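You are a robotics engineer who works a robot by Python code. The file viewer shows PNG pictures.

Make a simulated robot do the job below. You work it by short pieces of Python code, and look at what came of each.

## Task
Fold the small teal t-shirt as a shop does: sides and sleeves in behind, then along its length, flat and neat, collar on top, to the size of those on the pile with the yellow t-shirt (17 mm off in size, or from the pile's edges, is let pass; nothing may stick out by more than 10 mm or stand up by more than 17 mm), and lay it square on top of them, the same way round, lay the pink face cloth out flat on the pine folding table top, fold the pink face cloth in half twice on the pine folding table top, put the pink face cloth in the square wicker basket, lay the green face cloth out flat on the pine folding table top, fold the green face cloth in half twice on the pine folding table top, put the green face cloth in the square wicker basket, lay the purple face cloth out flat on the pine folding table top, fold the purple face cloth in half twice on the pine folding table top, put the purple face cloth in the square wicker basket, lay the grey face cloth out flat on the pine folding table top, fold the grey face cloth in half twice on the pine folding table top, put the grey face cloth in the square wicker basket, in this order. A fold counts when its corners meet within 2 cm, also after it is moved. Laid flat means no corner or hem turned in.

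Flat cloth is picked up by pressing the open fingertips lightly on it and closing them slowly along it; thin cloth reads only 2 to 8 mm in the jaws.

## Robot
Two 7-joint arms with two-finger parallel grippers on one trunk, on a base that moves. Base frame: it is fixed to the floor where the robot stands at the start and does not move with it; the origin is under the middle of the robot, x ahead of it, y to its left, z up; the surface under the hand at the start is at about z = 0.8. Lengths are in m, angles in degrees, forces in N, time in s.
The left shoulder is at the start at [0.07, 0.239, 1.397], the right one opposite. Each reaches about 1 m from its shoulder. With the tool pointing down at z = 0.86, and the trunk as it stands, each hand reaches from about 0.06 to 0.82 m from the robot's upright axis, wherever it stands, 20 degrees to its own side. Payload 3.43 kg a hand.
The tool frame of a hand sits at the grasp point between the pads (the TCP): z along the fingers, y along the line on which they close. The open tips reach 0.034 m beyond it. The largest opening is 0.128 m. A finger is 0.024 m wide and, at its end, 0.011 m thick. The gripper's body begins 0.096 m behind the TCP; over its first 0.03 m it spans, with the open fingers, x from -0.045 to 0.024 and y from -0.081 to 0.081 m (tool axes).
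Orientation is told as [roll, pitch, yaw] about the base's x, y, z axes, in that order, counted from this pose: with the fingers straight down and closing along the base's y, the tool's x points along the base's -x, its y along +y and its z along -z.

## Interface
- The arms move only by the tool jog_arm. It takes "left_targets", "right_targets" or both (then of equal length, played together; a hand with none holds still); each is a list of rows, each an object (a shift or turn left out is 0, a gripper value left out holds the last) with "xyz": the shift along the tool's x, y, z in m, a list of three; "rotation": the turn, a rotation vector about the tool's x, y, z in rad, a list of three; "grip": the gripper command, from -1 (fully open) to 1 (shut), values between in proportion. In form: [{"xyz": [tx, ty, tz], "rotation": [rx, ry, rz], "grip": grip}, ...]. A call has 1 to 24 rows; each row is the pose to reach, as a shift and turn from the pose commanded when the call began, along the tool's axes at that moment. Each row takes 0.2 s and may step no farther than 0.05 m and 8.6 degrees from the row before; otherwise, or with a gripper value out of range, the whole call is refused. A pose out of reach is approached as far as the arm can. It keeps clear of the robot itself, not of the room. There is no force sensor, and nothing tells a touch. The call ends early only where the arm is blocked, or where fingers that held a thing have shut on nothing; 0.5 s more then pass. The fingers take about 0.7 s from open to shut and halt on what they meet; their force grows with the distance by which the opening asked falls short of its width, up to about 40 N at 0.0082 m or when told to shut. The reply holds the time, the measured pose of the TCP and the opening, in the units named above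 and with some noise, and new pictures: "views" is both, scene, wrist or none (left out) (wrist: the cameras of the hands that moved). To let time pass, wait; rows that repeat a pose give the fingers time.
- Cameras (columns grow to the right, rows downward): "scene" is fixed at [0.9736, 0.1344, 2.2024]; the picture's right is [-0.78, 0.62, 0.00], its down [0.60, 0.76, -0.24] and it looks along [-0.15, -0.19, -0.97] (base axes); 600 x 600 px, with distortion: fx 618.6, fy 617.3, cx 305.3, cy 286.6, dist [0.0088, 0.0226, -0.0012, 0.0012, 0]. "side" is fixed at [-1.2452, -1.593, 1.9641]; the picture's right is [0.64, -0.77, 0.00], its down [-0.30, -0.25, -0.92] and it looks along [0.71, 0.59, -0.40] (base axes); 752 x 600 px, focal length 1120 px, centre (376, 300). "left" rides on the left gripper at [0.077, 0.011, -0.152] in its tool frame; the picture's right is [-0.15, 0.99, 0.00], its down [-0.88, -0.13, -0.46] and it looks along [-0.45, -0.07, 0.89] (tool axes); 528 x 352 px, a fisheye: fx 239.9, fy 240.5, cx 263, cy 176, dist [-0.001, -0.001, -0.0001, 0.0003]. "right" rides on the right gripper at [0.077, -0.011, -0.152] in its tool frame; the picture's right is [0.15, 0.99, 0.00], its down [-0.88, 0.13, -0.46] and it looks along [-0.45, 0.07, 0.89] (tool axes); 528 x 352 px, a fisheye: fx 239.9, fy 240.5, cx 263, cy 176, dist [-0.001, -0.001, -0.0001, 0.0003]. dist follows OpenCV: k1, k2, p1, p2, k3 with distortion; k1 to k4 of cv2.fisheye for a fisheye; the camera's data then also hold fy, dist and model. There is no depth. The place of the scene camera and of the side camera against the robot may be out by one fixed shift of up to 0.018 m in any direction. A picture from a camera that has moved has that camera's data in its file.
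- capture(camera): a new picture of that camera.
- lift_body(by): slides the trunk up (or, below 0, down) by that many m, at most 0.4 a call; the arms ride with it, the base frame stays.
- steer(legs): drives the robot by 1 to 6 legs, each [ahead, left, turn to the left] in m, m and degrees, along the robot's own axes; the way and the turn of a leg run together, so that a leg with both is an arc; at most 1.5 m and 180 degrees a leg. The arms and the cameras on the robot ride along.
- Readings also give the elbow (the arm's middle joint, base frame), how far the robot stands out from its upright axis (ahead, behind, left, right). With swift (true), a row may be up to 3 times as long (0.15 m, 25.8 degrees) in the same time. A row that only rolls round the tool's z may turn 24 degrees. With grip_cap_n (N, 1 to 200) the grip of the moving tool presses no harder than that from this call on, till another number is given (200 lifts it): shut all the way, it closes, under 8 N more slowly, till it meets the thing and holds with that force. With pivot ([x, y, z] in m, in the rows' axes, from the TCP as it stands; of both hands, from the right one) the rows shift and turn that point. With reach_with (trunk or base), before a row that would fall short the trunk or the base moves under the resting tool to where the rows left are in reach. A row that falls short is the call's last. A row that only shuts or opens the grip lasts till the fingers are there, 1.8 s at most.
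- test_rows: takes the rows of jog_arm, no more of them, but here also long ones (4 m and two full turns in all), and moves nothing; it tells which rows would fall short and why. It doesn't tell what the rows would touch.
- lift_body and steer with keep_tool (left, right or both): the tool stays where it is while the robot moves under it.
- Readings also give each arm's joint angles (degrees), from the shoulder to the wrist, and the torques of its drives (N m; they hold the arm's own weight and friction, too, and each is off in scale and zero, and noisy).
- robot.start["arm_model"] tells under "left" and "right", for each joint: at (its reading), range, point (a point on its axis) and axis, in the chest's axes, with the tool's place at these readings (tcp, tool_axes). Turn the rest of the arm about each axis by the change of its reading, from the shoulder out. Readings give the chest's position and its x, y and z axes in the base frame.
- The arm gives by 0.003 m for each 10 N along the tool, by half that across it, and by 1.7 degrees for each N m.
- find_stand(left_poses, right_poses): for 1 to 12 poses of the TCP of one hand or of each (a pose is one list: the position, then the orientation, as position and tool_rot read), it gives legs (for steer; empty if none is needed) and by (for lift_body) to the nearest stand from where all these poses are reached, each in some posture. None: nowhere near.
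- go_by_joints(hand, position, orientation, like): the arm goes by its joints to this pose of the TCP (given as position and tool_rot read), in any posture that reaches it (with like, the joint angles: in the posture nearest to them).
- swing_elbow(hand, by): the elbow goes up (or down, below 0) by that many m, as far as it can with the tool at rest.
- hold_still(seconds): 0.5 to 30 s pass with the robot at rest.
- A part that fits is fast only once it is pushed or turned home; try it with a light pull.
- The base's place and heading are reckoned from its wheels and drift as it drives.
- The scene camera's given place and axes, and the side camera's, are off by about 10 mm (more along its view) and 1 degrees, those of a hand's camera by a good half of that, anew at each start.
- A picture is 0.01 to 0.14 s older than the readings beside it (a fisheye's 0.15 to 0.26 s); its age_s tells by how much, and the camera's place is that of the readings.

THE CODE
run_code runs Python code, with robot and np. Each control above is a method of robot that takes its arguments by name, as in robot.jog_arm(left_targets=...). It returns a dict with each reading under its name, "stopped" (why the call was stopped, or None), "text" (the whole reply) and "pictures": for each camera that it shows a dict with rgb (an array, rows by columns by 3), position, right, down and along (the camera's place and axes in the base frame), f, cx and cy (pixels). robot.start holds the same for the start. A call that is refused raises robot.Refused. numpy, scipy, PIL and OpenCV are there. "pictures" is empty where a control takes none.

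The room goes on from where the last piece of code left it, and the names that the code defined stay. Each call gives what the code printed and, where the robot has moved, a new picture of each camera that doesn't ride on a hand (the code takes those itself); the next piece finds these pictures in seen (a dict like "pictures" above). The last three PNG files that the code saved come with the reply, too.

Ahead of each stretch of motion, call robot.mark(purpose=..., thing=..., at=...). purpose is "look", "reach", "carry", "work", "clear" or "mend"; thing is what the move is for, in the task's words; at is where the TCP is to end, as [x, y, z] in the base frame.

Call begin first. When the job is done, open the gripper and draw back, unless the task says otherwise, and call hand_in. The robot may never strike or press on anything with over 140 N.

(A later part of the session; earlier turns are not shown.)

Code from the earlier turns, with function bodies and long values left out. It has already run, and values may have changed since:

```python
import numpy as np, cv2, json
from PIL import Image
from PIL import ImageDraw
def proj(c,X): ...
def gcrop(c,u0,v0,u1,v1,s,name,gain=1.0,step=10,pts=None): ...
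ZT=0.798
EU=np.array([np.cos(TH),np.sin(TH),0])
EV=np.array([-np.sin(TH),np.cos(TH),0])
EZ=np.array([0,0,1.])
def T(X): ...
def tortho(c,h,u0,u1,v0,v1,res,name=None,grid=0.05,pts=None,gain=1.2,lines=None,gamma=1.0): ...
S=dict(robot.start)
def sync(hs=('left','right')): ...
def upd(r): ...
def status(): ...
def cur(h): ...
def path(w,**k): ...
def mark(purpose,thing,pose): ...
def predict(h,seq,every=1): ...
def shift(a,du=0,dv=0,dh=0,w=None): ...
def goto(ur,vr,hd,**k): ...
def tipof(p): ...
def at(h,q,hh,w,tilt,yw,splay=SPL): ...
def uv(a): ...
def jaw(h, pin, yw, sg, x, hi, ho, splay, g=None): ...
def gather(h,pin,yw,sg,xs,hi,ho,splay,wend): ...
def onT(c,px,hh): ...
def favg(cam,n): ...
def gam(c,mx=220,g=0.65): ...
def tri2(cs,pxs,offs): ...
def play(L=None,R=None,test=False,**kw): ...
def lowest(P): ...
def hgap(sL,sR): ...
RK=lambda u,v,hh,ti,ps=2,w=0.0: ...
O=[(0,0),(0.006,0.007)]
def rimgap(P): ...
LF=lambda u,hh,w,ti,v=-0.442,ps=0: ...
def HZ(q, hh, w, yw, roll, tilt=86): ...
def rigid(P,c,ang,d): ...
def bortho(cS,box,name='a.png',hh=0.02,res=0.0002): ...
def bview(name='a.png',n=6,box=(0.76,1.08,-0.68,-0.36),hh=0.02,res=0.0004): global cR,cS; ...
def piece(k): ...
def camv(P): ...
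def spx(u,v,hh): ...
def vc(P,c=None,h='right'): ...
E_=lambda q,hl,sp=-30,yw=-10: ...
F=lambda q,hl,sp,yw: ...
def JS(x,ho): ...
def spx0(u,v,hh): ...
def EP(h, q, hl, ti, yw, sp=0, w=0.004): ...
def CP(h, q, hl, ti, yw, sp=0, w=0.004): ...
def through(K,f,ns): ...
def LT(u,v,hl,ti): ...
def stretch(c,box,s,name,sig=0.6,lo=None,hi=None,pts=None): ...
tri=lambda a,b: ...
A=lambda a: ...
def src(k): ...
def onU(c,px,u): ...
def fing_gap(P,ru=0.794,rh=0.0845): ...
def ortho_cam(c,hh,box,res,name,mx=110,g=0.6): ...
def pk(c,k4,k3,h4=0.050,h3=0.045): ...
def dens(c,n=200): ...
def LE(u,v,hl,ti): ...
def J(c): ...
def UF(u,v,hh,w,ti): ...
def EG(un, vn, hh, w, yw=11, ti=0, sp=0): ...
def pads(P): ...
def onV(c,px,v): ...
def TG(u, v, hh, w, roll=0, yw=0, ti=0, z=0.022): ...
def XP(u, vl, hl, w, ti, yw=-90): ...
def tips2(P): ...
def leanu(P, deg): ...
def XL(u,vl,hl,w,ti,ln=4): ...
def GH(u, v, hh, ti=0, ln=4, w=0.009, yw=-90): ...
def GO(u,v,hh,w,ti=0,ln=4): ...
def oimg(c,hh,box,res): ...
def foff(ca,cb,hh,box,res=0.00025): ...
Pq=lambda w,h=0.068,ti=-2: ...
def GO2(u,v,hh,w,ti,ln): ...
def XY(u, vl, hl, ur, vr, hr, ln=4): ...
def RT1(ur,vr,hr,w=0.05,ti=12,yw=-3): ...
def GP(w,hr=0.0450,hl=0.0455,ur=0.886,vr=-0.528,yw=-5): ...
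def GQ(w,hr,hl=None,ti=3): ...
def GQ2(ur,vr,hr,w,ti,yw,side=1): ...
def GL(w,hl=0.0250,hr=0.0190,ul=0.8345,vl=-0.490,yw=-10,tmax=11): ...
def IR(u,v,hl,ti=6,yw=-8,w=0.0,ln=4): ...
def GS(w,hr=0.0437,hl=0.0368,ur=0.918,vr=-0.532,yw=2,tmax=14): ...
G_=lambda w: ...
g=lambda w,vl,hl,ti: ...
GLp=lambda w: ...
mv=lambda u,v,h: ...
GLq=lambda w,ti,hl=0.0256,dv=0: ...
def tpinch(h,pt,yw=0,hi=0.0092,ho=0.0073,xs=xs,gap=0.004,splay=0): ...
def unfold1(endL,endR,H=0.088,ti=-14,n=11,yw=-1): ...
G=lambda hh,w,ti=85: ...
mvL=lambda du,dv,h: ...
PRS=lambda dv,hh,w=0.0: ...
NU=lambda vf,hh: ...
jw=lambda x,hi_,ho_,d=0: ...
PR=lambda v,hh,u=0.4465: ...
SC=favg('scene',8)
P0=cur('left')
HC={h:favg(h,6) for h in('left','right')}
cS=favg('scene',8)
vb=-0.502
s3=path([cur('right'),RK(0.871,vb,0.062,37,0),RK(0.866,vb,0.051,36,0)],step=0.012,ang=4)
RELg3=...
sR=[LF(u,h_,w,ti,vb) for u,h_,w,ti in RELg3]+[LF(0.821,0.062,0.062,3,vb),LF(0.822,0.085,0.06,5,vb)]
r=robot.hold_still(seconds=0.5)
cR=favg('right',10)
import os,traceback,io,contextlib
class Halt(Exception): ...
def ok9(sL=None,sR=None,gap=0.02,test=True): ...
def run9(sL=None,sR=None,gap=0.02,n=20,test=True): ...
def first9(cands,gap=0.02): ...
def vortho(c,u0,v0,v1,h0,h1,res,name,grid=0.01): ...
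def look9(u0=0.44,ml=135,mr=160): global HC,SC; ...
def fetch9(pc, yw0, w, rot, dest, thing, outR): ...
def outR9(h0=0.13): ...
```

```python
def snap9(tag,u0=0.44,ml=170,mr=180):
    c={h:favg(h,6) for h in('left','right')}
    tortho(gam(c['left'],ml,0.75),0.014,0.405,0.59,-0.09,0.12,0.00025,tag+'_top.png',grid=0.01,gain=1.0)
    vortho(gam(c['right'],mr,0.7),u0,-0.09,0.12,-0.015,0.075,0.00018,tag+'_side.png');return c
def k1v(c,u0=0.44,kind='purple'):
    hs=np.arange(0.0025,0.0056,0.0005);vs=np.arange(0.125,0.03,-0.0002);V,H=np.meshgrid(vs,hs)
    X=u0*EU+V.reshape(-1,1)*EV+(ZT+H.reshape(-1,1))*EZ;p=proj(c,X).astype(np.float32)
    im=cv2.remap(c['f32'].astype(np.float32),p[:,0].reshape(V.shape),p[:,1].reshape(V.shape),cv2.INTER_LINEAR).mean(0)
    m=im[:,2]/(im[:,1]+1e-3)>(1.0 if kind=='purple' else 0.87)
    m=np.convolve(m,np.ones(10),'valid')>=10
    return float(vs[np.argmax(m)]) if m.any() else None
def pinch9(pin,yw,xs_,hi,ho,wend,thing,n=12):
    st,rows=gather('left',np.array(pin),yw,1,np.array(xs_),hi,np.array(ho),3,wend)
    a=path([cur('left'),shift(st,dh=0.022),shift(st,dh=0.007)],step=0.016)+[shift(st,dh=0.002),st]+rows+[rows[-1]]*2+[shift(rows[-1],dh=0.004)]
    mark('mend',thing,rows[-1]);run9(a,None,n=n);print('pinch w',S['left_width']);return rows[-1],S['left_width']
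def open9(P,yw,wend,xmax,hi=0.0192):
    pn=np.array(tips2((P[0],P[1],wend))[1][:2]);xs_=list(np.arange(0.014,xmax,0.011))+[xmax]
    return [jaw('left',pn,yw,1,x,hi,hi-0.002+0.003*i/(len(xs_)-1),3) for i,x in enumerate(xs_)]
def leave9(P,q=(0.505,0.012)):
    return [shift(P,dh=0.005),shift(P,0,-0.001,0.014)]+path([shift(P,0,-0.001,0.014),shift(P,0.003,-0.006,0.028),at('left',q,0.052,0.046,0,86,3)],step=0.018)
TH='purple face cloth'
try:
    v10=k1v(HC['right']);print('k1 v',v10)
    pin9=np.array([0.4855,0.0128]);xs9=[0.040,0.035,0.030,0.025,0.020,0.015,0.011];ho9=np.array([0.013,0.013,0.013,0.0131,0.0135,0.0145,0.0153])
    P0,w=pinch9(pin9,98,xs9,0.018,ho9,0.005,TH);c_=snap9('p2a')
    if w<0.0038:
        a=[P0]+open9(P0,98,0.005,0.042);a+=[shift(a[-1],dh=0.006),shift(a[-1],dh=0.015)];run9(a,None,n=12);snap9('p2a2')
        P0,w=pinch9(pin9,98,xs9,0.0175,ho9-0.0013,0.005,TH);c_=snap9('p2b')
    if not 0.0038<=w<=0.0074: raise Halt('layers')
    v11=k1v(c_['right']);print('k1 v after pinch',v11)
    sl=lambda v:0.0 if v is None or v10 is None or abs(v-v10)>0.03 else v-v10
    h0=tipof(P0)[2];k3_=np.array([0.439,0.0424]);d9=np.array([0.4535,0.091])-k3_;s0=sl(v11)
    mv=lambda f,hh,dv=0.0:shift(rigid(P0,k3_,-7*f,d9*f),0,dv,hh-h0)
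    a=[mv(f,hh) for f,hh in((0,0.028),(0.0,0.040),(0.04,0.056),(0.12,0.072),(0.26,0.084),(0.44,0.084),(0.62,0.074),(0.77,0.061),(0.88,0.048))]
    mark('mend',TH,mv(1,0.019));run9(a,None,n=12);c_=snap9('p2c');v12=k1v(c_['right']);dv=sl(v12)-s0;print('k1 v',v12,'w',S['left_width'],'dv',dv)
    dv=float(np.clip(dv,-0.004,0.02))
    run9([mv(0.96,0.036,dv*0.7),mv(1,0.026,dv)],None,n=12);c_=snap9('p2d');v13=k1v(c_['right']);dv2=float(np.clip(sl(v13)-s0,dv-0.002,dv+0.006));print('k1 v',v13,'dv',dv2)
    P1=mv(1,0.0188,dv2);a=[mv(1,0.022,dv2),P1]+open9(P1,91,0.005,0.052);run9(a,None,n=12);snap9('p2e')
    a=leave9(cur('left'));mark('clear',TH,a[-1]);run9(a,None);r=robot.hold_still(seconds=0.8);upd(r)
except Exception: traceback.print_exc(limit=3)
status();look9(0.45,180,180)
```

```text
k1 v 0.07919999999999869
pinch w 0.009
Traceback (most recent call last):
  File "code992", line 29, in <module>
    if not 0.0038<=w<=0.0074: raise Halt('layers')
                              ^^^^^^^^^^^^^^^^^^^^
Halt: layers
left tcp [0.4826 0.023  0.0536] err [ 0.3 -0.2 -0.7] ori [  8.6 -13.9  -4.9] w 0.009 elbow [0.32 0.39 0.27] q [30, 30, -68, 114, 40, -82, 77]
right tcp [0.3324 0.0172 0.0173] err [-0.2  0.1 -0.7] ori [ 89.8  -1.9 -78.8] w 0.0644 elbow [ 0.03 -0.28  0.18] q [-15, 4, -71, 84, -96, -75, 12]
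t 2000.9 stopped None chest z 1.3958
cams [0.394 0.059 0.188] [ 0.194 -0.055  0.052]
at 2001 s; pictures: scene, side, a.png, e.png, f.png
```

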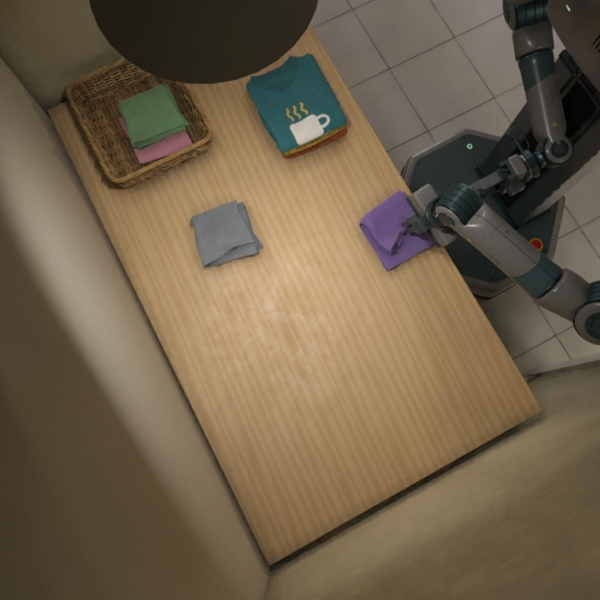

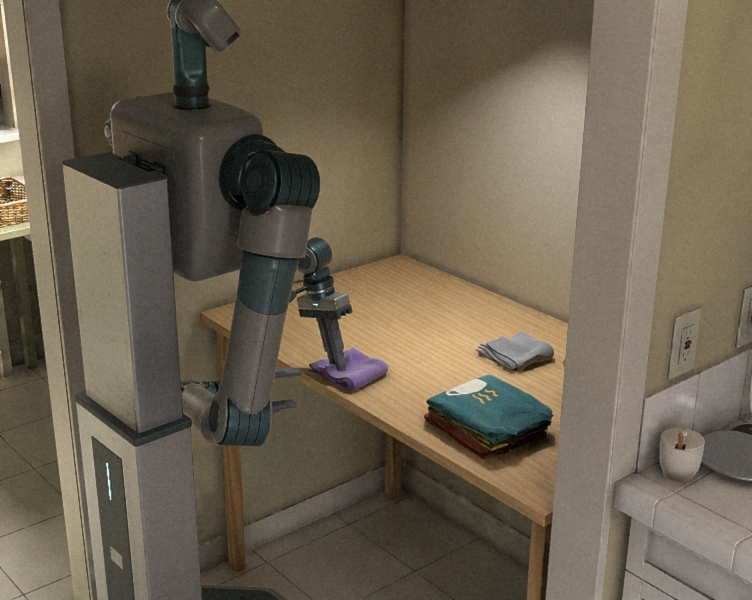

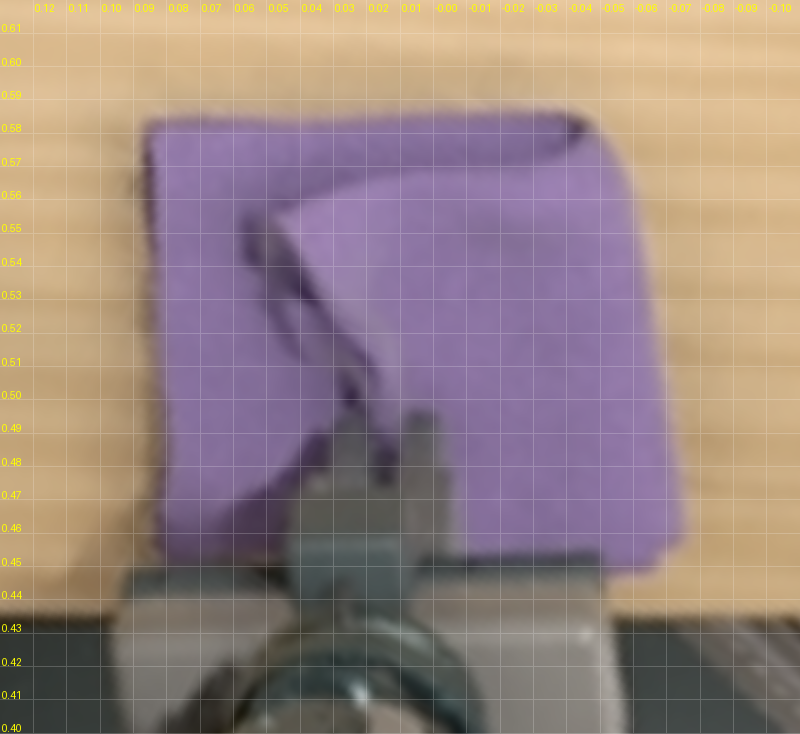

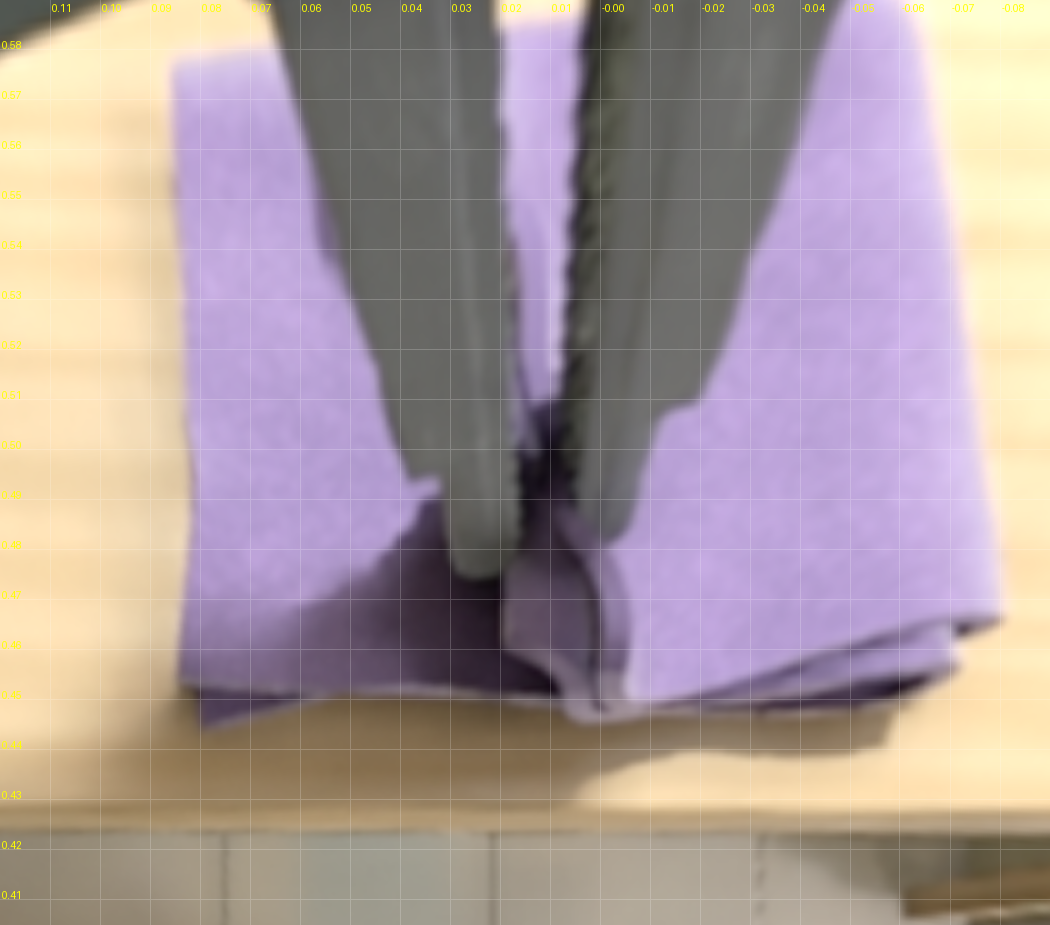

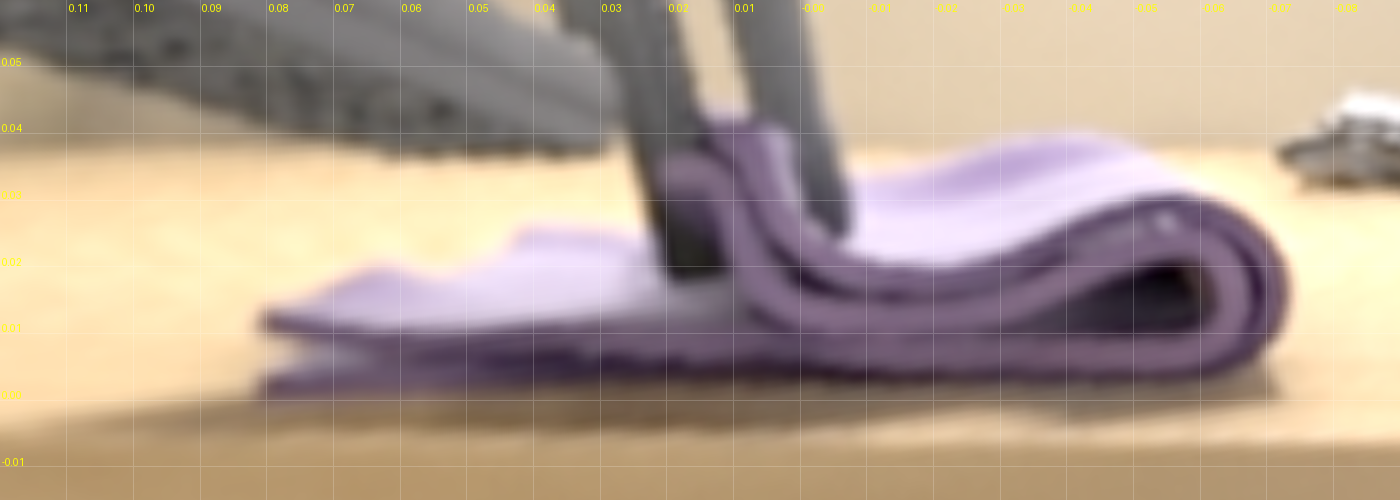

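```python
try:
    v11=k1v(HC['right'],0.448);print('k1 v',v11)
    sl=lambda v:0.0 if v is None or v11 is None or abs(v-v11)>0.03 else v-v11
    h0=tipof(P0)[2];k3_=np.array([0.439,0.038]);d9=np.array([0.0135,0.0485])
    mv=lambda f,hh,dv=0.0:shift(rigid(P0,k3_,-6*f,d9*f),0,dv,hh-h0)
    a=[mv(f,hh) for f,hh in((0,0.028),(0.0,0.040),(0.04,0.056),(0.12,0.072),(0.26,0.084),(0.44,0.084),(0.62,0.074),(0.77,0.061),(0.88,0.048))]
    mark('mend',TH,mv(1,0.019));run9(a,None,n=12);c_=snap9('p3c',0.45);v12=k1v(c_['right'],0.448);dv=sl(v12);print('k1 v',v12,'w',S['left_width'],'dv',dv)
    dv=float(np.clip(dv,-0.004,0.02))
    run9([mv(0.96,0.036,dv*0.7),mv(1,0.026,dv)],None,n=12);c_=snap9('p3d',0.45);v13=k1v(c_['right'],0.448);dv2=float(np.clip(sl(v13),dv-0.002,dv+0.006));print('k1 v',v13,'dv',dv2)
    P1=mv(1,0.0190,dv2);a=[mv(1,0.022,dv2),P1]+open9(P1,92,0.005,0.052,0.0200);print(tips2((P1[0],P1[1],0.005)));run9(a,None,n=12);snap9('p3e',0.45)
    a=leave9(cur('left'));mark('clear',TH,a[-1]);run9(a,None);r=robot.hold_still(seconds=0.8);upd(r)
except Exception: traceback.print_exc(limit=3)
status();look9(0.45,180,180)
```

```text
k1 v 0.07759999999999864
k1 v 0.07839999999999867 w 0.0087 dv 0.0008000000000000229
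k1 v 0.07779999999999865 dv 0.00020000000000000573
[[0.4959, 0.0616, 0.0184], [0.4961, 0.0568, 0.0196]]
left tcp [0.5031 0.0116 0.0857] err [-0.1 -0.5 -0.3] ori [-4.3 -0.4 -2.9] w 0.0461 elbow [0.39 0.33 0.29] q [40, 22, -73, 110, 42, -98, 72]
right tcp [0.3324 0.017  0.0173] err [-0.2 -0.1 -0.7] ori [ 89.8  -1.9 -78.8] w 0.0644 elbow [ 0.03 -0.28  0.18] q [-15, 4, -71, 84, -96, -75, 12]
t 2008.7 stopped None chest z 1.396
cams [0.421 0.03  0.228] [ 0.194 -0.055  0.052]
at 2009 s; pictures: scene, side, a.png, e.png, f.png
```

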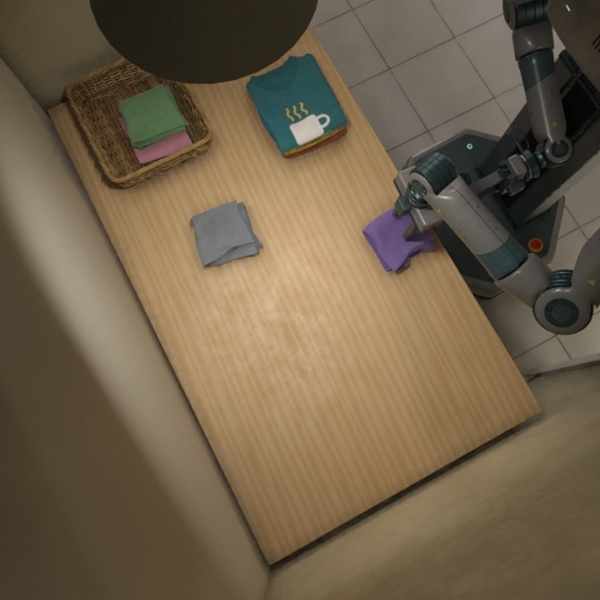

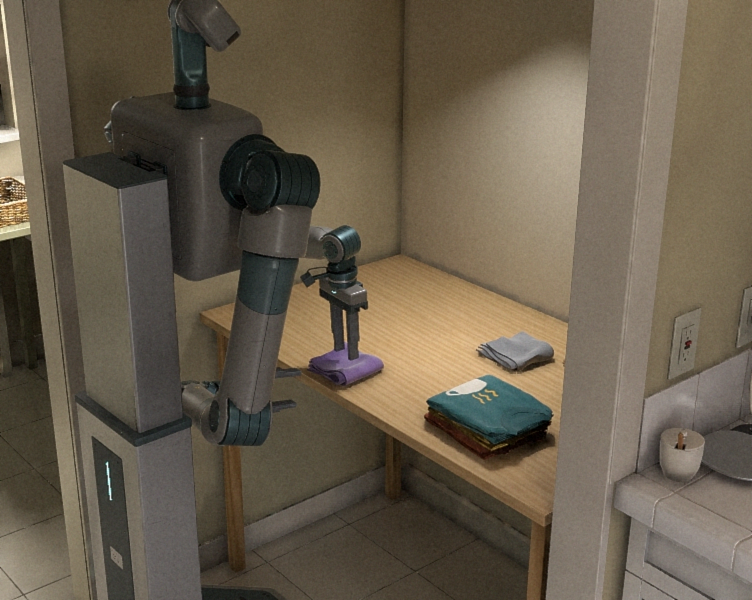

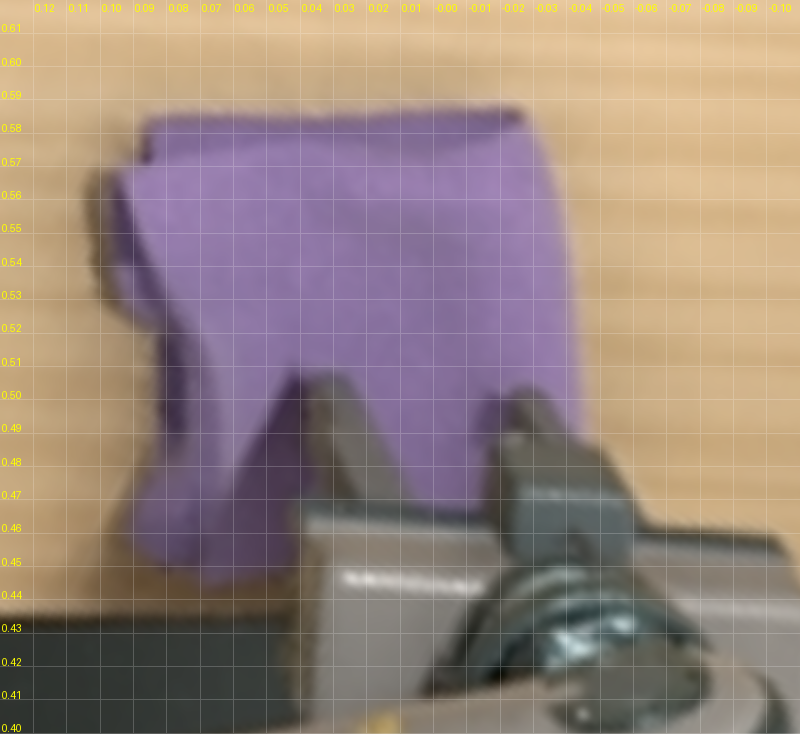

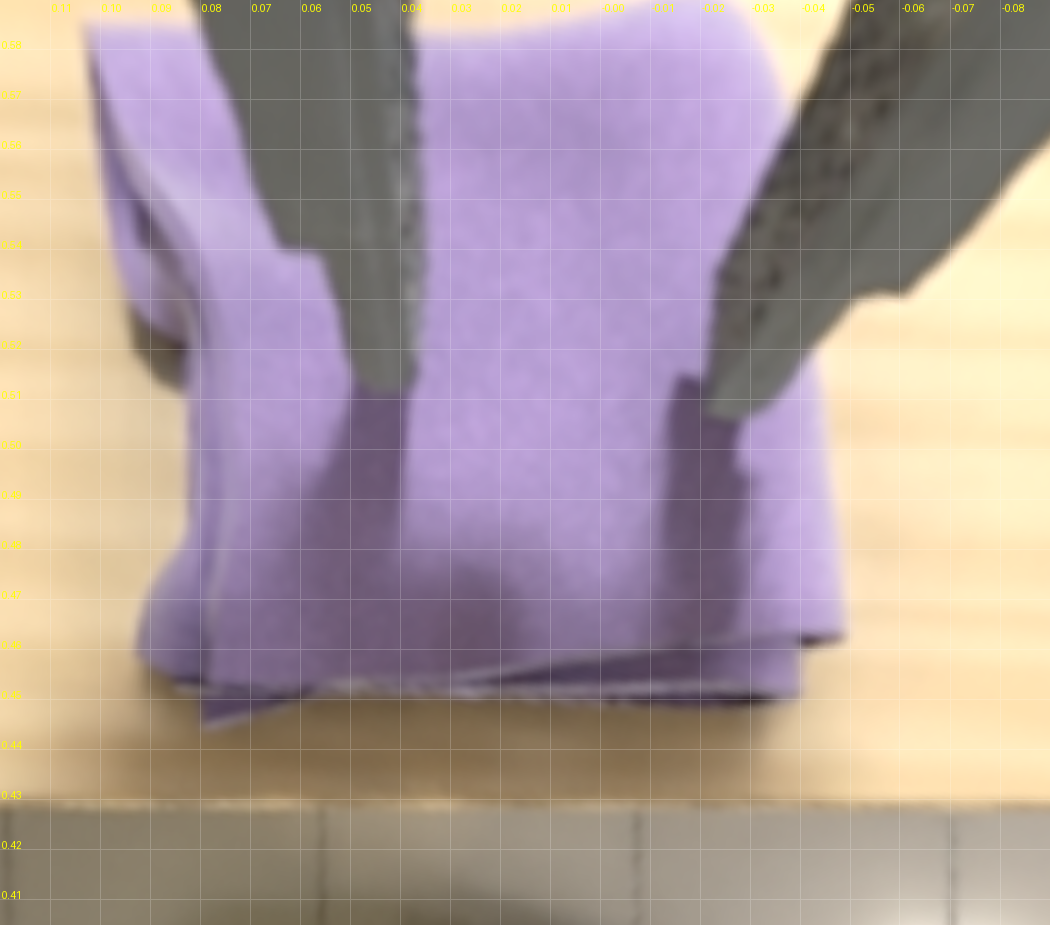

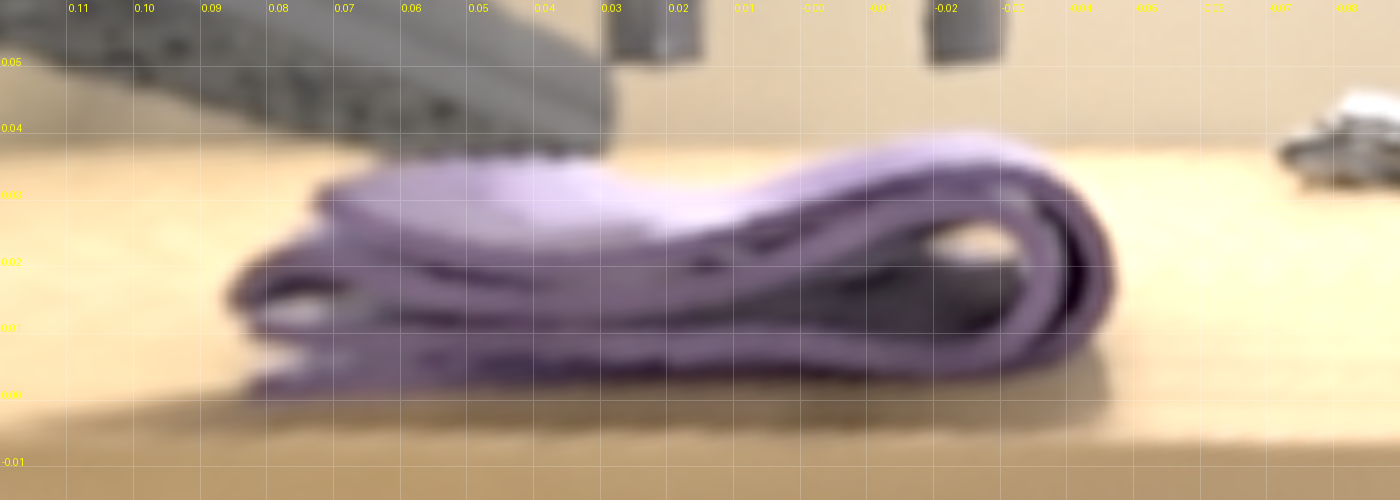

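View /workdir/runs/start0/p3e_top.png

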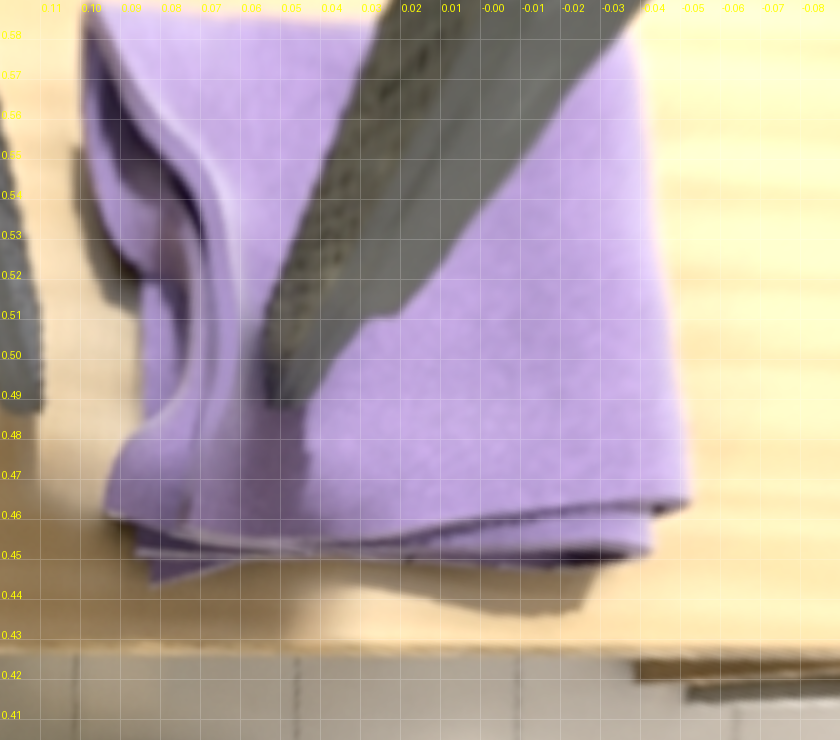

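View /workdir/runs/start0/p3e_side.png

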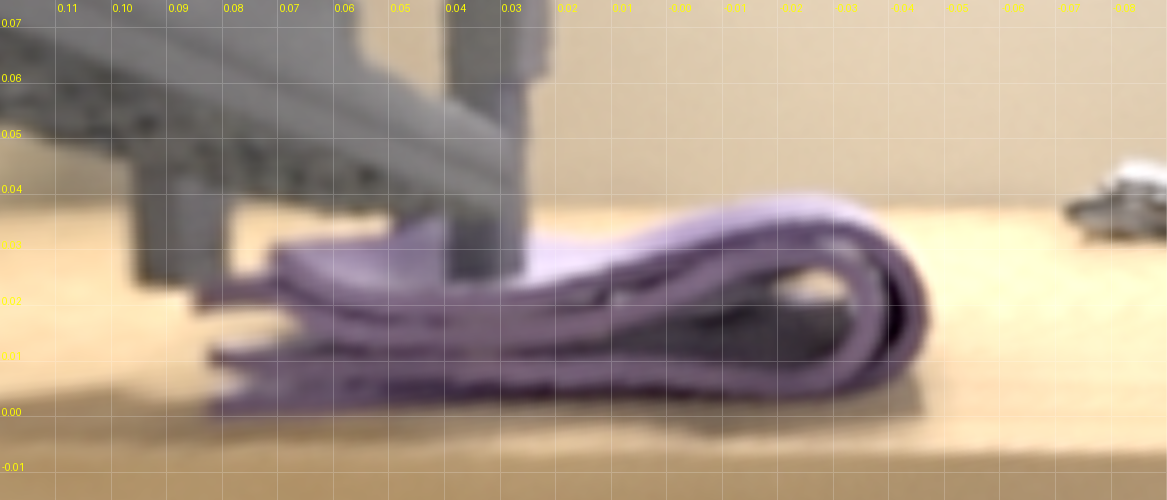

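View /workdir/runs/start0/p3d_side.png

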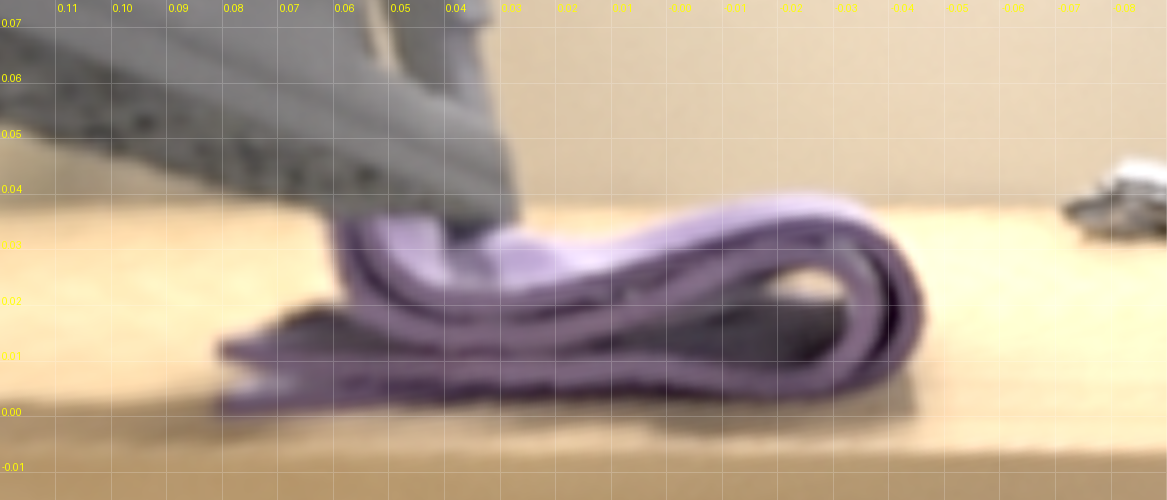

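```python
try:
    gcrop(gam(cR,150,0.7),245,160,295,215,18,'g_r.png',1.0,5)
    cS2=favg('scene',40);bortho(cS2,(0.80,0.88,-0.50,-0.42),'g_s.png',0.04,0.0001);bortho(cS2,(0.76,1.06,-0.66,-0.06),'g_all.png',0.025,0.0005)
    for nm,a_,b_ in(('k1',(279,184),(0.8235,-0.459)),('k3',(265,200.5),(0.835,-0.451))): print('green',nm,tri2([cR,cS],[a_,spx(*b_,0.04)],O),[onT(cR,a_,h_).round(4).tolist() for h_ in(0.028,0.042)])
    print(T(cR['position']))
except Exception: traceback.print_exc(limit=2)
def k4pull(pin,yw,hi,ho,d,thing,tag,u0=0.45,kind='purple',xs_=(0.0225,0.019,0.0155,0.012),lo=0.003,hp=0.0175):
    pin=np.array(pin);ho=np.array(ho)
    P0,w=pinch9(pin,yw,xs_,hi,ho,0.003,thing,n=20);snap9(tag+'a',u0)
    if w<0.0016:
        a=[jaw('left',pin,yw,1,x,hi+dh,hi+dh+0.001,3) for x,dh in((0.012,0.007),(0.018,0.013),(0.024,0.018))];run9(a,None);snap9(tag+'a2',u0)
        P0,w=pinch9(pin,yw,xs_,hi-0.001,ho-lo,0.003,thing,n=20);snap9(tag+'a3',u0)
    d=np.array(d) if 0.0016<=w<=0.0040 else np.zeros(2)
    print('pull',d);P1=shift(P0,*d,0.0005);pn=np.array(tips2((P1[0],P1[1],0.003))[1][:2]);e=uv(yw)
    a=[shift(P0,*(d*f),dh) for f,dh in((0.1,0.009),(0.35,0.012),(0.7,0.012),(0.92,0.009),(1,0.004))]+[P1] if d.any() else [P1]
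    mark('mend',thing,P1);run9(a,None);snap9(tag+'b',u0)
    J=lambda s,x,hh,dh:jaw('left',pn+e*s,yw,1,x,hh,hh+dh,3)
    run9([J(0,0.014,hi+0.0005,0.002),J(0,0.024,hi+0.0005,0.003),J(0,0.032,hi+0.0008,0.003)],None);snap9(tag+'c',u0)
    a=[J(s,0.032,hh,0.002) for s,hh in((0.001,hi+0.0045),(0.0055,hi+0.0065),(0.0115,hi+0.0055),(0.0175,hi+0.0027),(0.0205,hi),(0.021,hp),(0.021,hp),(0.021,hp))]
    run9(a,None);snap9(tag+'d',u0)
    a=leave9(cur('left'));mark('clear',thing,a[-1]);run9(a,None);r=robot.hold_still(seconds=0.8);upd(r)
try:
    k4pull((0.459,0.0565),86,0.0213,[0.0255,0.025,0.0242,0.0232],(-0.001,0.010),TH,'p4')
except Exception: traceback.print_exc(limit=3)
status();look9(0.45,180,180)
```

```text
green k1 (array([ 0.8255, -0.4601,  0.0378]), [0.0021, 0.0021]) [[0.8268, -0.4549, 0.028], [0.828, -0.4624, 0.042]]
green k3 (array([ 0.8375, -0.4451,  0.0508]), [0.0018, 0.0018]) [[0.8386, -0.4306, 0.028], [0.839, -0.4395, 0.042]]
[ 0.84575466 -0.57973752  0.26104105]
pinch w 0.0029
pull [-0.001  0.01 ]
left tcp [0.5033 0.0119 0.0859] err [ 0.  -0.2 -0.1] ori [-4.2 -0.1 -2.9] w 0.0461 elbow [0.4  0.34 0.31] q [43, 23, -78, 110, 44, -96, 74]
right tcp [0.3324 0.017  0.0173] err [-0.2 -0.1 -0.7] ori [ 89.8  -1.9 -78.8] w 0.0644 elbow [ 0.03 -0.28  0.18] q [-15, 4, -71, 84, -96, -75, 12]
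t 2019.6 stopped None chest z 1.3962
cams [0.421 0.03  0.228] [ 0.194 -0.055  0.052]
at 2020 s; pictures: scene, side, a.png, e.png, f.png
```

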